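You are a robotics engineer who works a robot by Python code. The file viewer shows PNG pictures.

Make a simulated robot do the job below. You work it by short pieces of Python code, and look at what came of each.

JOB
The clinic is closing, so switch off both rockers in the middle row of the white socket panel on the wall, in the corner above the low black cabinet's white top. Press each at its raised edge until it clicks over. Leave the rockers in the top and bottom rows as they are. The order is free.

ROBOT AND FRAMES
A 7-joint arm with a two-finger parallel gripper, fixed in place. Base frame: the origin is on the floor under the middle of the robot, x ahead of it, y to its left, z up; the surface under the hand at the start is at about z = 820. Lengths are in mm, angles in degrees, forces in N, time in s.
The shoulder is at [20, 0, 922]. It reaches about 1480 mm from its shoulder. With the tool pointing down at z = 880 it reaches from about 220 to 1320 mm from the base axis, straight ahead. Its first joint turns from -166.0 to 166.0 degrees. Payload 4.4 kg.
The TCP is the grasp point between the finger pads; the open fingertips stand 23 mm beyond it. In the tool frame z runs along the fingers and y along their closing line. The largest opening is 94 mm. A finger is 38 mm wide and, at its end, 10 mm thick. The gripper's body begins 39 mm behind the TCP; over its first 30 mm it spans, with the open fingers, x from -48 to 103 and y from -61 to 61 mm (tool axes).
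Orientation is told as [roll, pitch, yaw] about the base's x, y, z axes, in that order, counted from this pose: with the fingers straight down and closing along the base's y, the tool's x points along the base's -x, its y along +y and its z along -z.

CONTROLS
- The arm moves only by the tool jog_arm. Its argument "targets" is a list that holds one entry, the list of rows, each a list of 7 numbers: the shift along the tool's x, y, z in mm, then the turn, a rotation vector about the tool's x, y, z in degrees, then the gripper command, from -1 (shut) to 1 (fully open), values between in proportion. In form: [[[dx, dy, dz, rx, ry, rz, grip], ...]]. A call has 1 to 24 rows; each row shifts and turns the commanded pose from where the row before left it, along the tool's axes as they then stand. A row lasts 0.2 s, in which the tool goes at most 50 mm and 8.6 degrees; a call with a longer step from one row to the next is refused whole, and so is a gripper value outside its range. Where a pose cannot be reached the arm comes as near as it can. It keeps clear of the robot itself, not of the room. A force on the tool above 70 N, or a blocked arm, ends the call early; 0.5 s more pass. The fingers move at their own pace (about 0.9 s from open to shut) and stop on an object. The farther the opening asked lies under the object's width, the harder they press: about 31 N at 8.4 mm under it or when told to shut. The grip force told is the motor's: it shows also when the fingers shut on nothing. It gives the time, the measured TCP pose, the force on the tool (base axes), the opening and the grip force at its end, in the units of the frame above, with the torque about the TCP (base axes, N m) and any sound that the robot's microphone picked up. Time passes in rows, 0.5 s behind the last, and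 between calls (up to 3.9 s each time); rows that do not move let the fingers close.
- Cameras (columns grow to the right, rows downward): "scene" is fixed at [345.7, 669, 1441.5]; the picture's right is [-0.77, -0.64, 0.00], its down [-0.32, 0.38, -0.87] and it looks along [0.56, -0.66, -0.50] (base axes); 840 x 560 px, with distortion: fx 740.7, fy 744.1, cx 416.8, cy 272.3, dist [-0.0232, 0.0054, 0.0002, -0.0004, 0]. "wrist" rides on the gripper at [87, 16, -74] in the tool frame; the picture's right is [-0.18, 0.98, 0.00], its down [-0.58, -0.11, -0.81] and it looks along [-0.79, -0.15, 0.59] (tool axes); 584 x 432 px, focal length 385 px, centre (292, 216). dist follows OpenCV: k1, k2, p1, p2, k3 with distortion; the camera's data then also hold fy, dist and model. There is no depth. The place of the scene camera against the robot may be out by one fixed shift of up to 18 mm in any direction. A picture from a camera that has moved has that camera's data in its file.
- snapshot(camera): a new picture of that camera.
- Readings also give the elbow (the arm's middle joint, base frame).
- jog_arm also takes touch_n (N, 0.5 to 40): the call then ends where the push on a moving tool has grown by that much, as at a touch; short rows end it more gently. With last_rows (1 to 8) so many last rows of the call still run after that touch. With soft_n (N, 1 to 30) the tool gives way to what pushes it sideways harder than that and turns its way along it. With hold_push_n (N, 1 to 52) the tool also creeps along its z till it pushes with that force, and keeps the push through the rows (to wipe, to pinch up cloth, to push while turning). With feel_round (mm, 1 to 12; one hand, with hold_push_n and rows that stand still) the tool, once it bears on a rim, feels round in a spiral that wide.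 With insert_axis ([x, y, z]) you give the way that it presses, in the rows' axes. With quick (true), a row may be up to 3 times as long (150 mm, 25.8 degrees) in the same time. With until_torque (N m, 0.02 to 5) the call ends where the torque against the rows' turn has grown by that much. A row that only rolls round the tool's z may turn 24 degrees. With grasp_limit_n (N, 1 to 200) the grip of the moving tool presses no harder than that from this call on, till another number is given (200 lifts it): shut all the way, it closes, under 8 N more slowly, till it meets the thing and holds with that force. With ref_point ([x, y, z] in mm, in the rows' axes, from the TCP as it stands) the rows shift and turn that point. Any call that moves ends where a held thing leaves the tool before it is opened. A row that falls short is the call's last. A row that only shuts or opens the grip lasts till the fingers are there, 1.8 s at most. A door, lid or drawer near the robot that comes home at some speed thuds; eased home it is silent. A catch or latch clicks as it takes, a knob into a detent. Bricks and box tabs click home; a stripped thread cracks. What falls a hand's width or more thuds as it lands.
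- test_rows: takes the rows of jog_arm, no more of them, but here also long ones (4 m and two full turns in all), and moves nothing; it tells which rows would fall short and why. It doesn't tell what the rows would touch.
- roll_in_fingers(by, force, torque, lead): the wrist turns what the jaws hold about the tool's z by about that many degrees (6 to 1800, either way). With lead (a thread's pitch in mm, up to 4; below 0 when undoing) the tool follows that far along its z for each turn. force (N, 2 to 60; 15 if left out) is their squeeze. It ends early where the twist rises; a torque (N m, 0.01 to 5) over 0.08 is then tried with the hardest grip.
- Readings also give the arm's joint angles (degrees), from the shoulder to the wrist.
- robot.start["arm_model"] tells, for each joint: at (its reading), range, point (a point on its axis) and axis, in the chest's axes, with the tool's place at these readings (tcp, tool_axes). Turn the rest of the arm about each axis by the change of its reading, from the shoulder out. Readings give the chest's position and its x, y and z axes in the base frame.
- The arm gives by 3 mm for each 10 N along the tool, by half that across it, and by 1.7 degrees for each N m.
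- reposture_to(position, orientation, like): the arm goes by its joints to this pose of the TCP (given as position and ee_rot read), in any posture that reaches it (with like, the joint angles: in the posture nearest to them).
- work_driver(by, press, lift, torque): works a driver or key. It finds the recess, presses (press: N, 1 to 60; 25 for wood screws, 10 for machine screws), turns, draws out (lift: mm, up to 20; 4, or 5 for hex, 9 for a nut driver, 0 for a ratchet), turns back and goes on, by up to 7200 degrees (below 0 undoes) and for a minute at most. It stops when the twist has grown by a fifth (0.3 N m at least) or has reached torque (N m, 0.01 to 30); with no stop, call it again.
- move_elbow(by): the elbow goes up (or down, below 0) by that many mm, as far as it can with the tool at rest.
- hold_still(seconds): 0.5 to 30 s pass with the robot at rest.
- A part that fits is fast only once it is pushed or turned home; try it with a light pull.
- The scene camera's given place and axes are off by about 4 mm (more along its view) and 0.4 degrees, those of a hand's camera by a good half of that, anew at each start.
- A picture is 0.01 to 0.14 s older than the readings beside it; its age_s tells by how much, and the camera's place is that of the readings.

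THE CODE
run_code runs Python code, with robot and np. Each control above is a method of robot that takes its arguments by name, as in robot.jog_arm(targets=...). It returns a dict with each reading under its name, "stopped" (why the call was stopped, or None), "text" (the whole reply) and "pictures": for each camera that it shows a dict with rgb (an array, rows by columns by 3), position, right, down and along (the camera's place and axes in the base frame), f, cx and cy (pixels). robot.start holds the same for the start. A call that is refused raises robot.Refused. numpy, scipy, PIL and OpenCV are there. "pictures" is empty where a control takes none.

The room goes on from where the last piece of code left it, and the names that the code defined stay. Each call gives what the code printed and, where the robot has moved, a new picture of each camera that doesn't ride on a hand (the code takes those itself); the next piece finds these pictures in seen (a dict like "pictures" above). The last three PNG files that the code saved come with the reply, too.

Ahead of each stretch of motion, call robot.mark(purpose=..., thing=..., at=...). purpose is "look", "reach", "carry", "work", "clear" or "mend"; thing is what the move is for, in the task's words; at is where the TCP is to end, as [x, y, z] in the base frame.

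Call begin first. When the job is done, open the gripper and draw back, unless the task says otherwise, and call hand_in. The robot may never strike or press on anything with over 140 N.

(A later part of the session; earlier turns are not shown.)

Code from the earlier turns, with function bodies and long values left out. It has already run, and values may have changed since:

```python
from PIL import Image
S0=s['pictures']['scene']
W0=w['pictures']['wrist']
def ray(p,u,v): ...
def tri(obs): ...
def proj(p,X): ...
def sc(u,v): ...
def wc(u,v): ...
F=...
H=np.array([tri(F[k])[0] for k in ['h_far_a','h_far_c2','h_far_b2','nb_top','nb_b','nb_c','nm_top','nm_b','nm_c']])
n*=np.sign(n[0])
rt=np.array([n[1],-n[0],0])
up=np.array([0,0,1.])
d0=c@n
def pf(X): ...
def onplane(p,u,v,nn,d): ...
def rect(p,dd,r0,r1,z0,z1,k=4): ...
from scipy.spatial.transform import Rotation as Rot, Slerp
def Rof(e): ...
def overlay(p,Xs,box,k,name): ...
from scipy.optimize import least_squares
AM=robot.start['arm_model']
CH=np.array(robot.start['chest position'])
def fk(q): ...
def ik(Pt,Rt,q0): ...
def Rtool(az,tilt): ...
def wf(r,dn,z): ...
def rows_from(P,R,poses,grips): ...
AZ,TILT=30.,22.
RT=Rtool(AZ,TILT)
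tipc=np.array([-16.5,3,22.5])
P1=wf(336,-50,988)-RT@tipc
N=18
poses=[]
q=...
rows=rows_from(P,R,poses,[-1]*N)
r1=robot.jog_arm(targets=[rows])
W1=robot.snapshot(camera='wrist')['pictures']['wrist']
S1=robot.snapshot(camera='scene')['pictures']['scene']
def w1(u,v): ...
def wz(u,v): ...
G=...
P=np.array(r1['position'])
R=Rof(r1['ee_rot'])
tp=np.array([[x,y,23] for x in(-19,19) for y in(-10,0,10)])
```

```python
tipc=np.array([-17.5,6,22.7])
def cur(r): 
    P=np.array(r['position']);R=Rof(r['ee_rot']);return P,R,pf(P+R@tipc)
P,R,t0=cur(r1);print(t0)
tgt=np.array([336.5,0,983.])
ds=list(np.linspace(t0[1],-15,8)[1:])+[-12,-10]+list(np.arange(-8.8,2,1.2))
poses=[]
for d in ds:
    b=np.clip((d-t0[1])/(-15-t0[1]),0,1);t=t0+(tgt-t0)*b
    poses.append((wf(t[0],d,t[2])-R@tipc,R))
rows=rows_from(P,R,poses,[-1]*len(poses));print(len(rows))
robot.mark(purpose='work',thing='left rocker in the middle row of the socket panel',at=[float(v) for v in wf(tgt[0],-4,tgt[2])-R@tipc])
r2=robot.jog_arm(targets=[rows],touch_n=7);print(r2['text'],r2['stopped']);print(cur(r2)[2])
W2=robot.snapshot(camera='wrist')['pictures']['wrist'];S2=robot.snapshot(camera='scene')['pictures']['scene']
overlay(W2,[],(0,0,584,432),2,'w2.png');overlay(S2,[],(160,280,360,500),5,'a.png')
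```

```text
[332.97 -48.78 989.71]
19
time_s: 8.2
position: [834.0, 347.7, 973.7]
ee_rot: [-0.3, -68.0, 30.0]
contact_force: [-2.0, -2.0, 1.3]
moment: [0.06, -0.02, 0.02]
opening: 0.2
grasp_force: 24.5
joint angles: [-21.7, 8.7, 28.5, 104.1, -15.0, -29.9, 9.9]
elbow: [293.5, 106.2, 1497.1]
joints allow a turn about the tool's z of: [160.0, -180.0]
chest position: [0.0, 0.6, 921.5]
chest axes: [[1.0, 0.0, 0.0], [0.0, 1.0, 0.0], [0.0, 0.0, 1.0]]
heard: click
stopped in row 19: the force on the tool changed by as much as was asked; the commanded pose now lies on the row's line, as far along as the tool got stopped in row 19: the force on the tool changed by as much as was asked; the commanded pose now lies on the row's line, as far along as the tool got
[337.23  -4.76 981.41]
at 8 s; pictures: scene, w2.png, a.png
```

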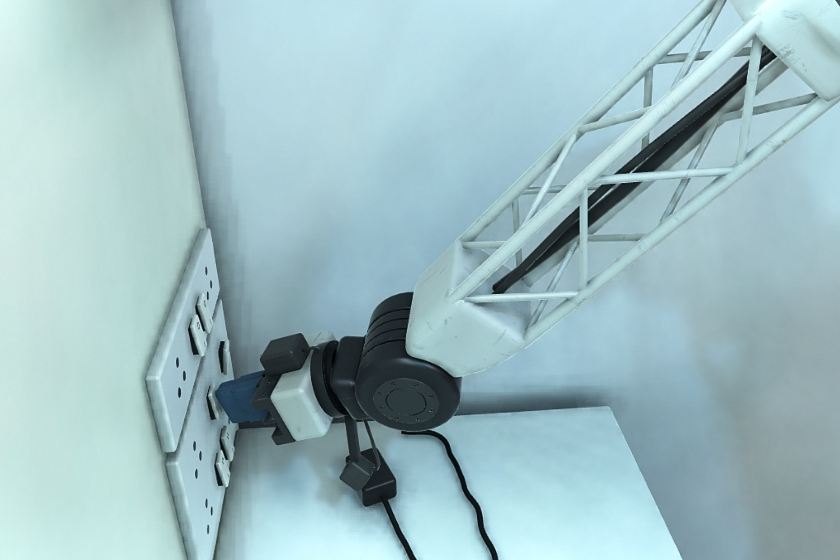

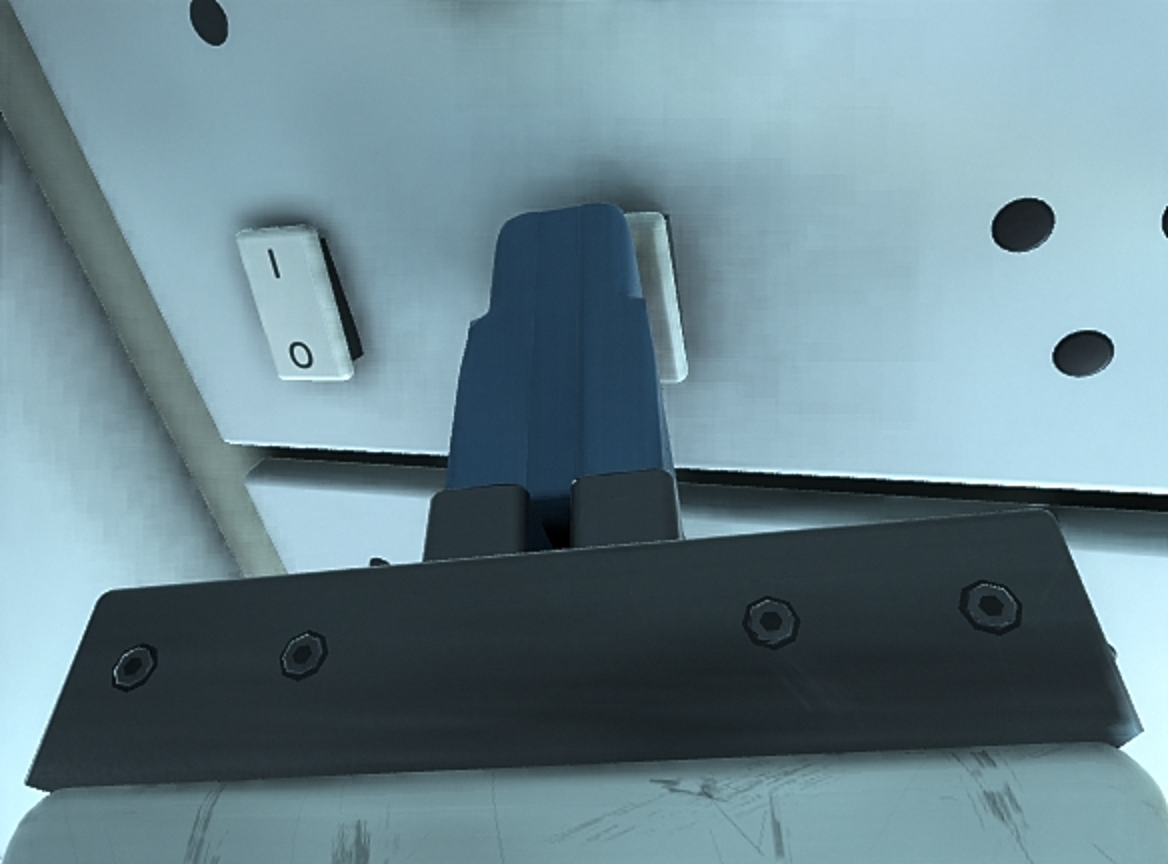

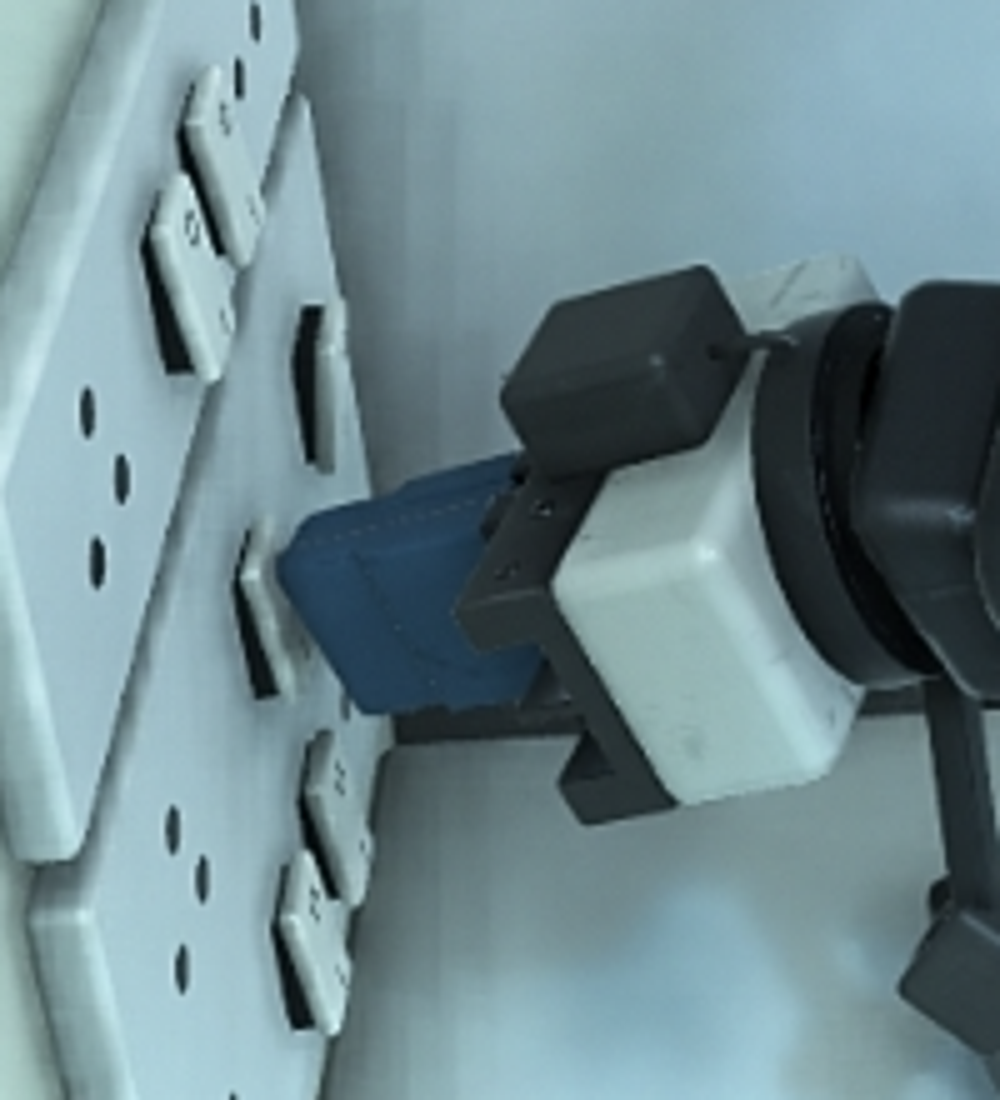

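```python
P,R,t0=cur(r2)
B=np.array([t0,t0+[0,-32,0],[411.0-4,-36,982.2],[411.0,-19,982.2]])
poses=[];N=10
for i in range(1,N+1):
    s=i/N;s=s*s*(3-2*s)
    t=(1-s)**3*B[0]+3*(1-s)**2*s*B[1]+3*(1-s)*s*s*B[2]+s**3*B[3]
    poses.append((wf(*t)-R@tipc,R))
Pe=wf(411,-4,982)-R@tipc
print('body r max',max(pf(Pe+R@np.array([x,-61,z]))[0] for x in(-48,103) for z in(-39,-69)))
rows=rows_from(P,R,poses,[-1]*N)
robot.mark(purpose='reach',thing='right rocker in the middle row of the socket panel',at=[float(v) for v in poses[-1][0]])
r3=robot.jog_arm(targets=[rows]);print(r3['text'],r3['stopped']);print(cur(r3)[2])
W3=robot.snapshot(camera='wrist')['pictures']['wrist'];S3=robot.snapshot(camera='scene')['pictures']['scene']
overlay(W3,[tri(o)[0] for o in G.values()],(0,0,584,432),2,'w2.png');overlay(S3,[],(160,280,360,500),5,'a.png')
```

```text
body r max 464.0475570558399
time_s: 10.6
position: [875.3, 286.6, 974.6]
ee_rot: [-0.4, -67.9, 30.1]
contact_force: [-0.6, -1.0, 0.5]
moment: [-0.01, 0.01, 0.02]
opening: 0.2
grasp_force: 24.4
joint angles: [-16.1, 10.7, 27.2, 102.6, -25.7, -30.4, 17.2]
elbow: [315.8, 84.6, 1490.6]
joints allow a turn about the tool's z of: [150.0, -230.0]
chest position: [0.0, 0.6, 921.5]
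chest axes: [[1.0, 0.0, 0.0], [0.0, 1.0, 0.0], [0.0, 0.0, 1.0]] None
[409.76 -18.07 982.26]
at 11 s; pictures: scene, w2.png, a.png
```

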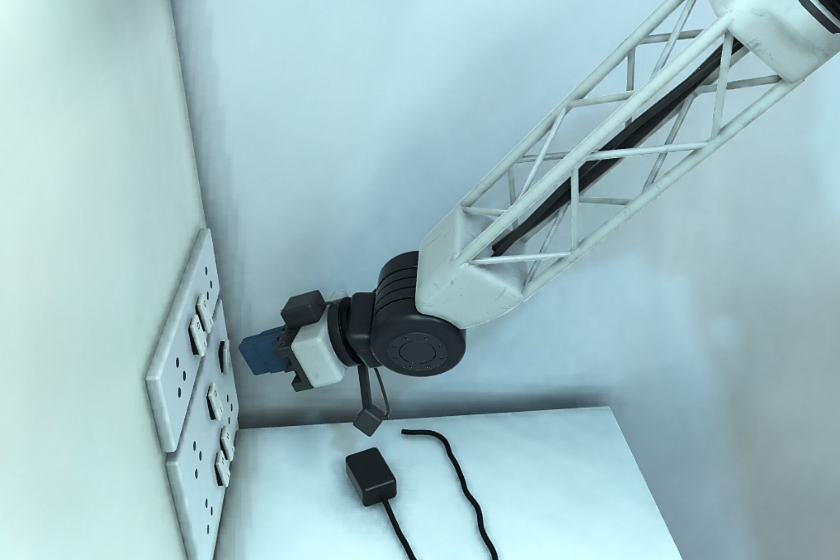

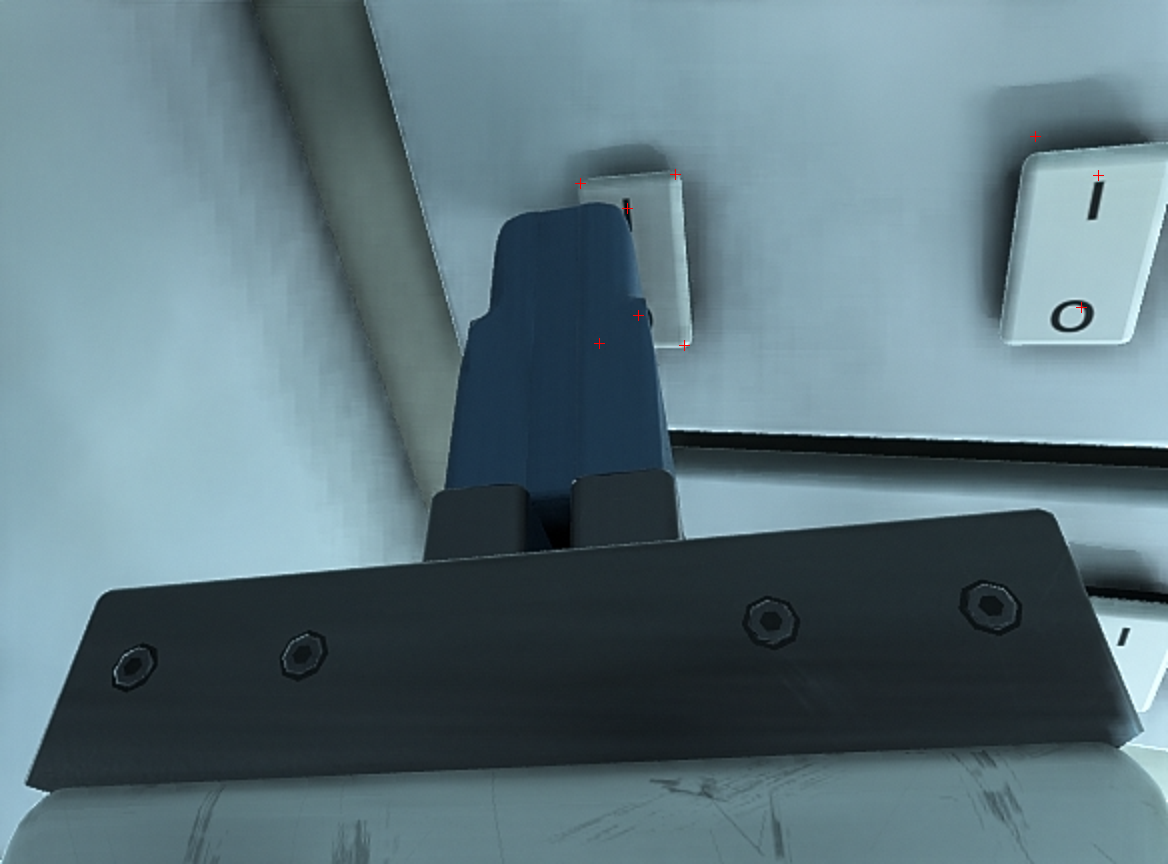

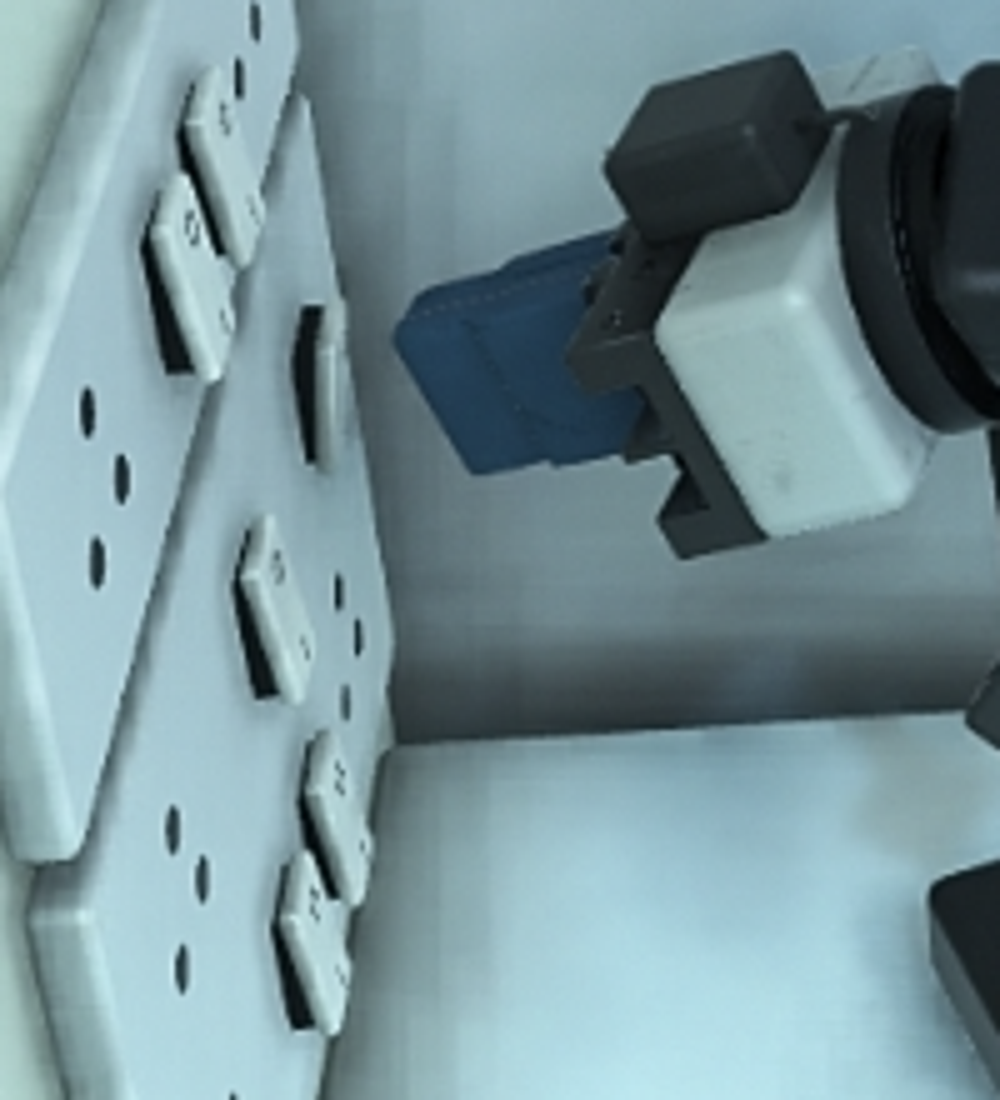

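```python
P,R,t0=cur(r3)
ds=[-15,-12,-10]+list(np.arange(-8.8,2.1,1.2))
poses=[(wf(t0[0],d,t0[2])-R@tipc,R) for d in ds]
rows=rows_from(P,R,poses,[-1]*len(poses))
robot.mark(purpose='work',thing='right rocker in the middle row of the socket panel',at=[float(v) for v in wf(t0[0],-4.5,t0[2])-R@tipc])
r4=robot.jog_arm(targets=[rows],touch_n=7);print(r4['text']);print(cur(r4)[2])
W4=robot.snapshot(camera='wrist')['pictures']['wrist'];S4=robot.snapshot(camera='scene')['pictures']['scene']
overlay(W4,[],(0,0,584,432),2,'w2.png');overlay(S4,[],(160,280,360,500),5,'a.png')
```

```text
time_s: 13.5
position: [887.1, 297.0, 974.4]
ee_rot: [-0.3, -68.0, 30.1]
contact_force: [-2.5, -2.7, -0.3]
moment: [-0.02, 0.0, -0.01]
opening: 0.2
grasp_force: 24.6
joint angles: [-16.5, 11.6, 27.0, 101.4, -25.2, -29.8, 17.1]
elbow: [324.7, 84.4, 1487.2]
joints allow a turn about the tool's z of: [150.0, -230.0]
chest position: [0.0, 0.6, 921.5]
chest axes: [[1.0, 0.0, 0.0], [0.0, 1.0, 0.0], [0.0, 0.0, 1.0]]
heard: click
stopped in row 12: the force on the tool changed by as much as was asked; the commanded pose now lies on the row's line, as far along as the tool got
[410.56  -2.37 982.11]
at 13 s; pictures: scene, w2.png, a.png
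```

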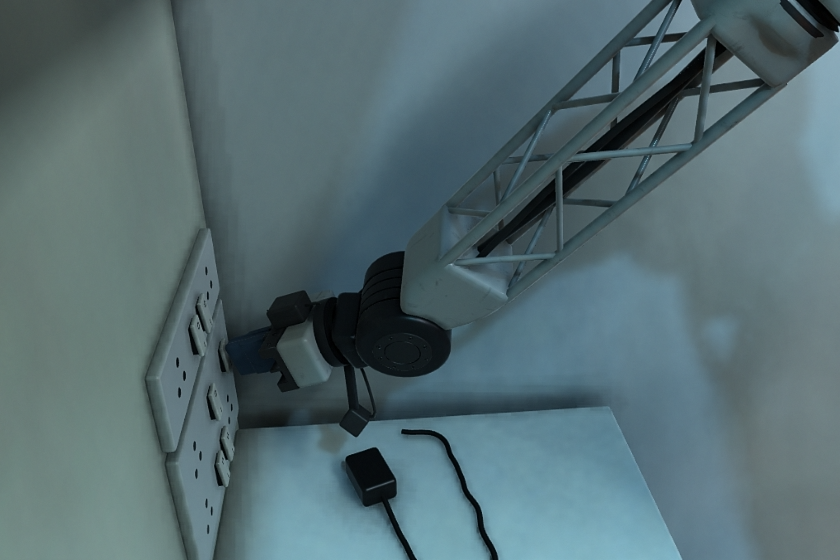

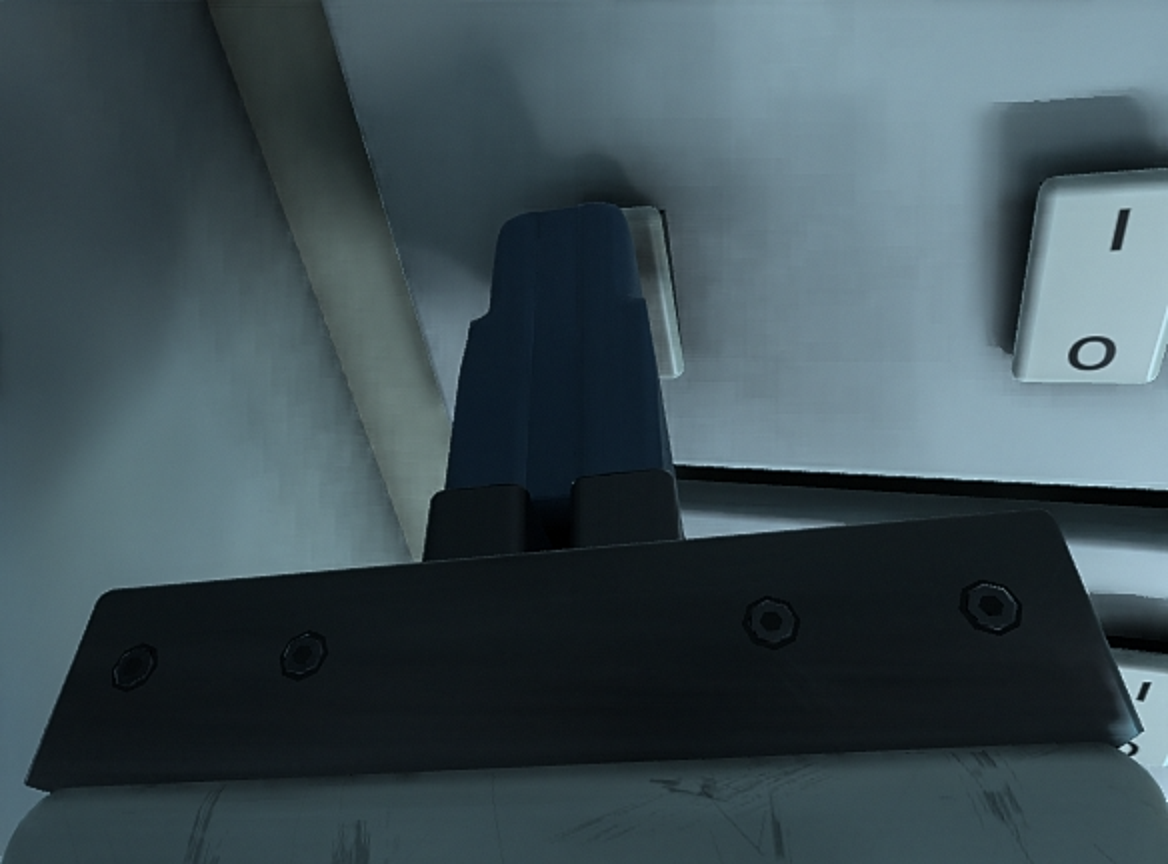

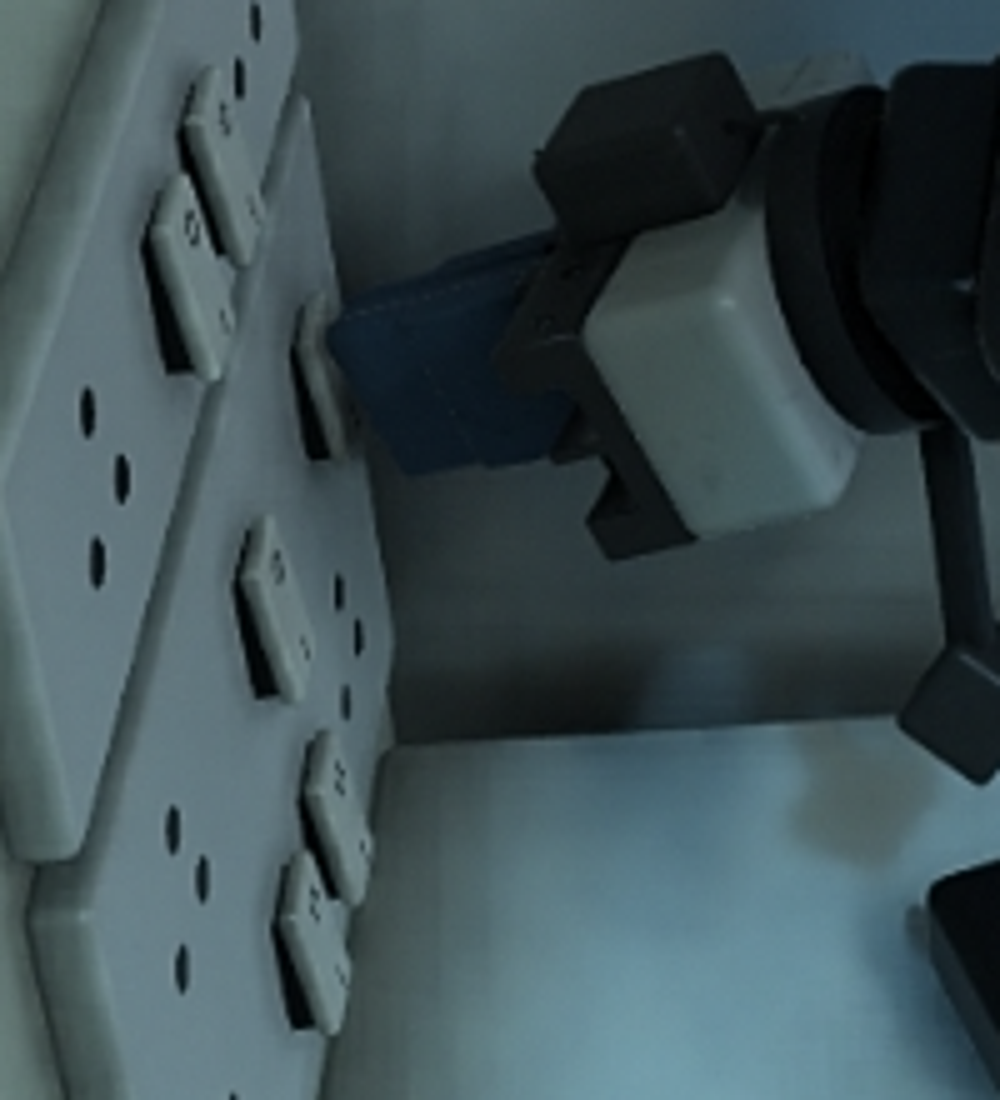

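```python
P,R,t0=cur(r4);N=10;poses=[];gr=[]
for i in range(1,N+1):
    s=i/N;s=s*s*(3-2*s)
    poses.append((P-R[:,2]*160*s,R));gr.append(1 if 160*s>70 else -1)
rows=rows_from(P,R,poses,gr)
robot.mark(purpose='clear',thing='white socket panel',at=[float(v) for v in poses[-1][0]])
r5=robot.jog_arm(targets=[rows]);print(r5['text']);print(cur(r5)[2])
W5=robot.snapshot(camera='wrist')['pictures']['wrist'];S5=robot.snapshot(camera='scene')['pictures']['scene']
overlay(W5,[],(0,0,584,432),2,'w2.png')
a=S0['rgb'][280:500,170:260];b=np.clip(S5['rgb'][280:500,170:260]*1.5,0,255).astype('u1')
Image.fromarray(np.hstack([a,b])).resize((900,1100),Image.BICUBIC).save('a.png')
```

```text
time_s: 15.8
position: [757.2, 223.1, 1034.3]
ee_rot: [-0.5, -68.2, 30.5]
contact_force: [-1.2, -0.4, -0.8]
moment: [0.01, 0.0, 0.01]
opening: 93.8
grasp_force: 0.0
joint angles: [-13.3, -2.1, 27.1, 115.2, -30.9, -31.1, 20.6]
elbow: [191.6, 41.0, 1547.4]
joints allow a turn about the tool's z of: [150.0, -240.0]
chest position: [0.0, 0.6, 921.5]
chest axes: [[1.0, 0.0, 0.0], [0.0, 1.0, 0.0], [0.0, 0.0, 1.0]]
[ 372.19 -146.87 1042.1 ]
at 16 s; pictures: scene, w2.png, a.png
```

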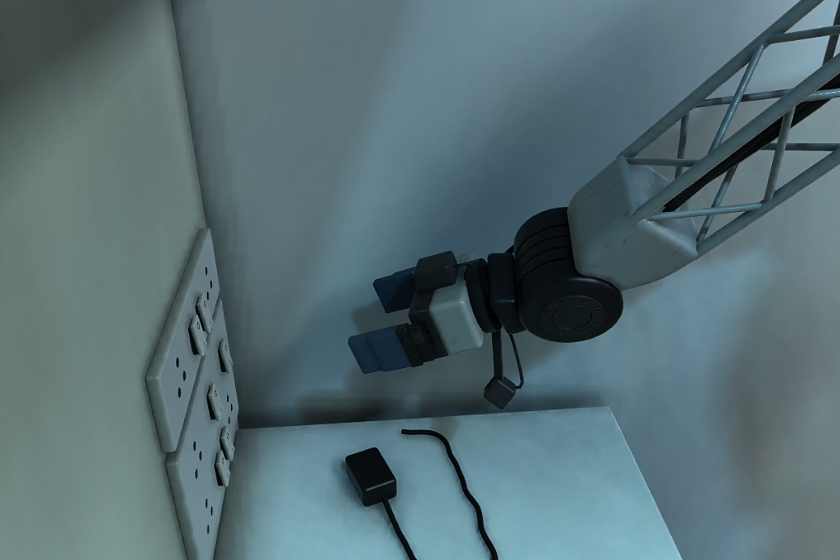

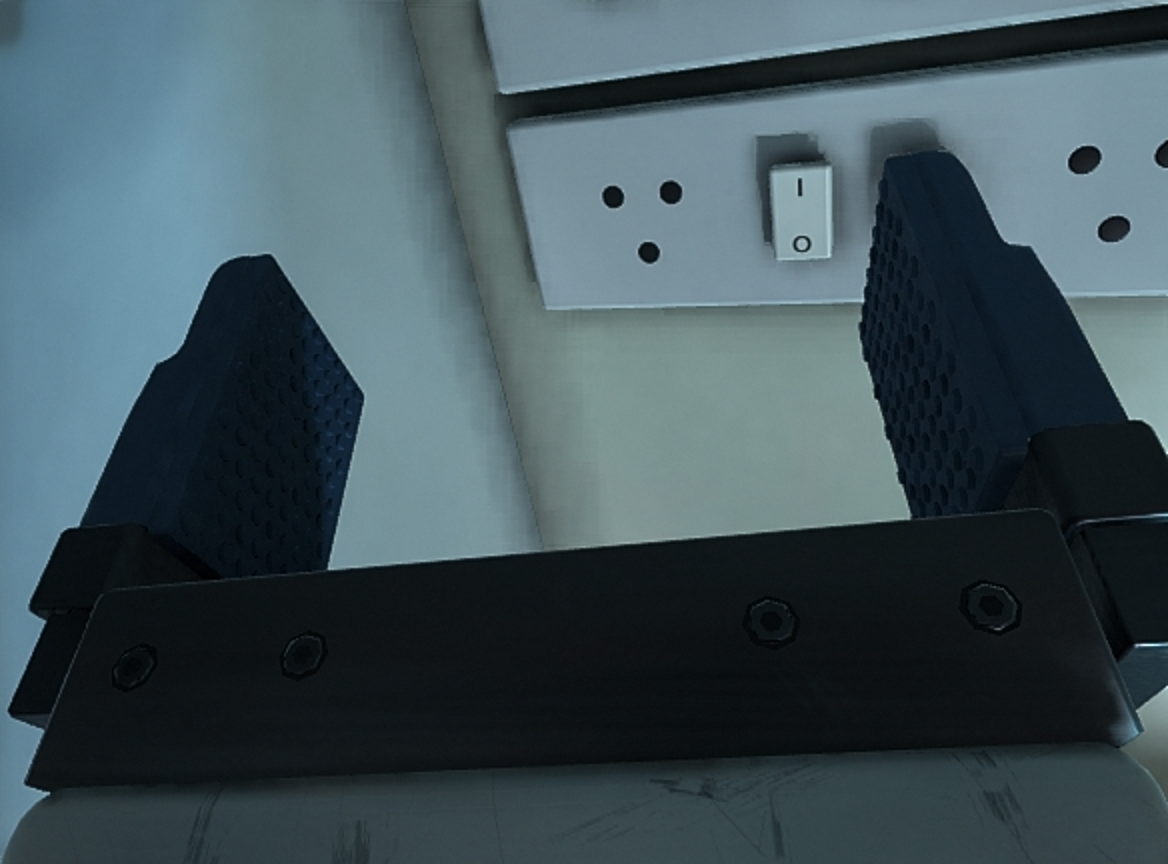

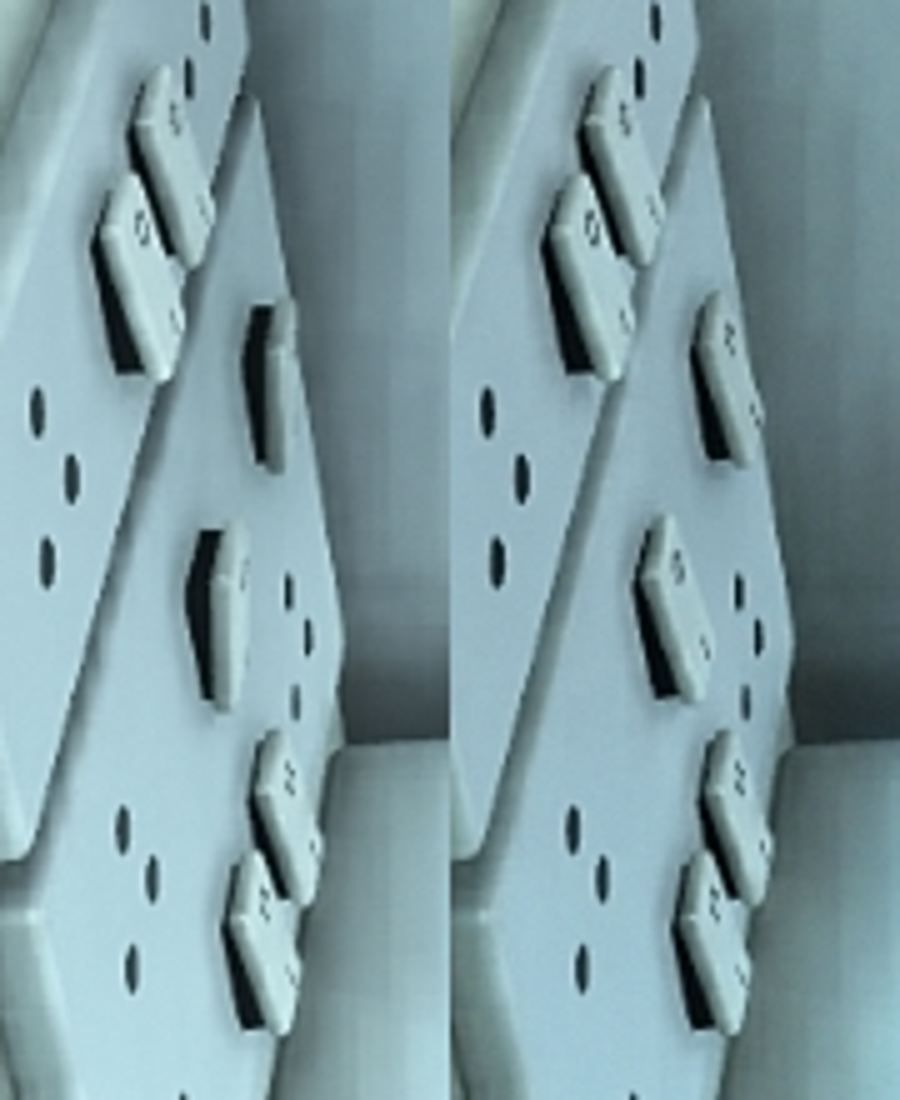

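Request:
hand_in()

```text
Handed in.
```

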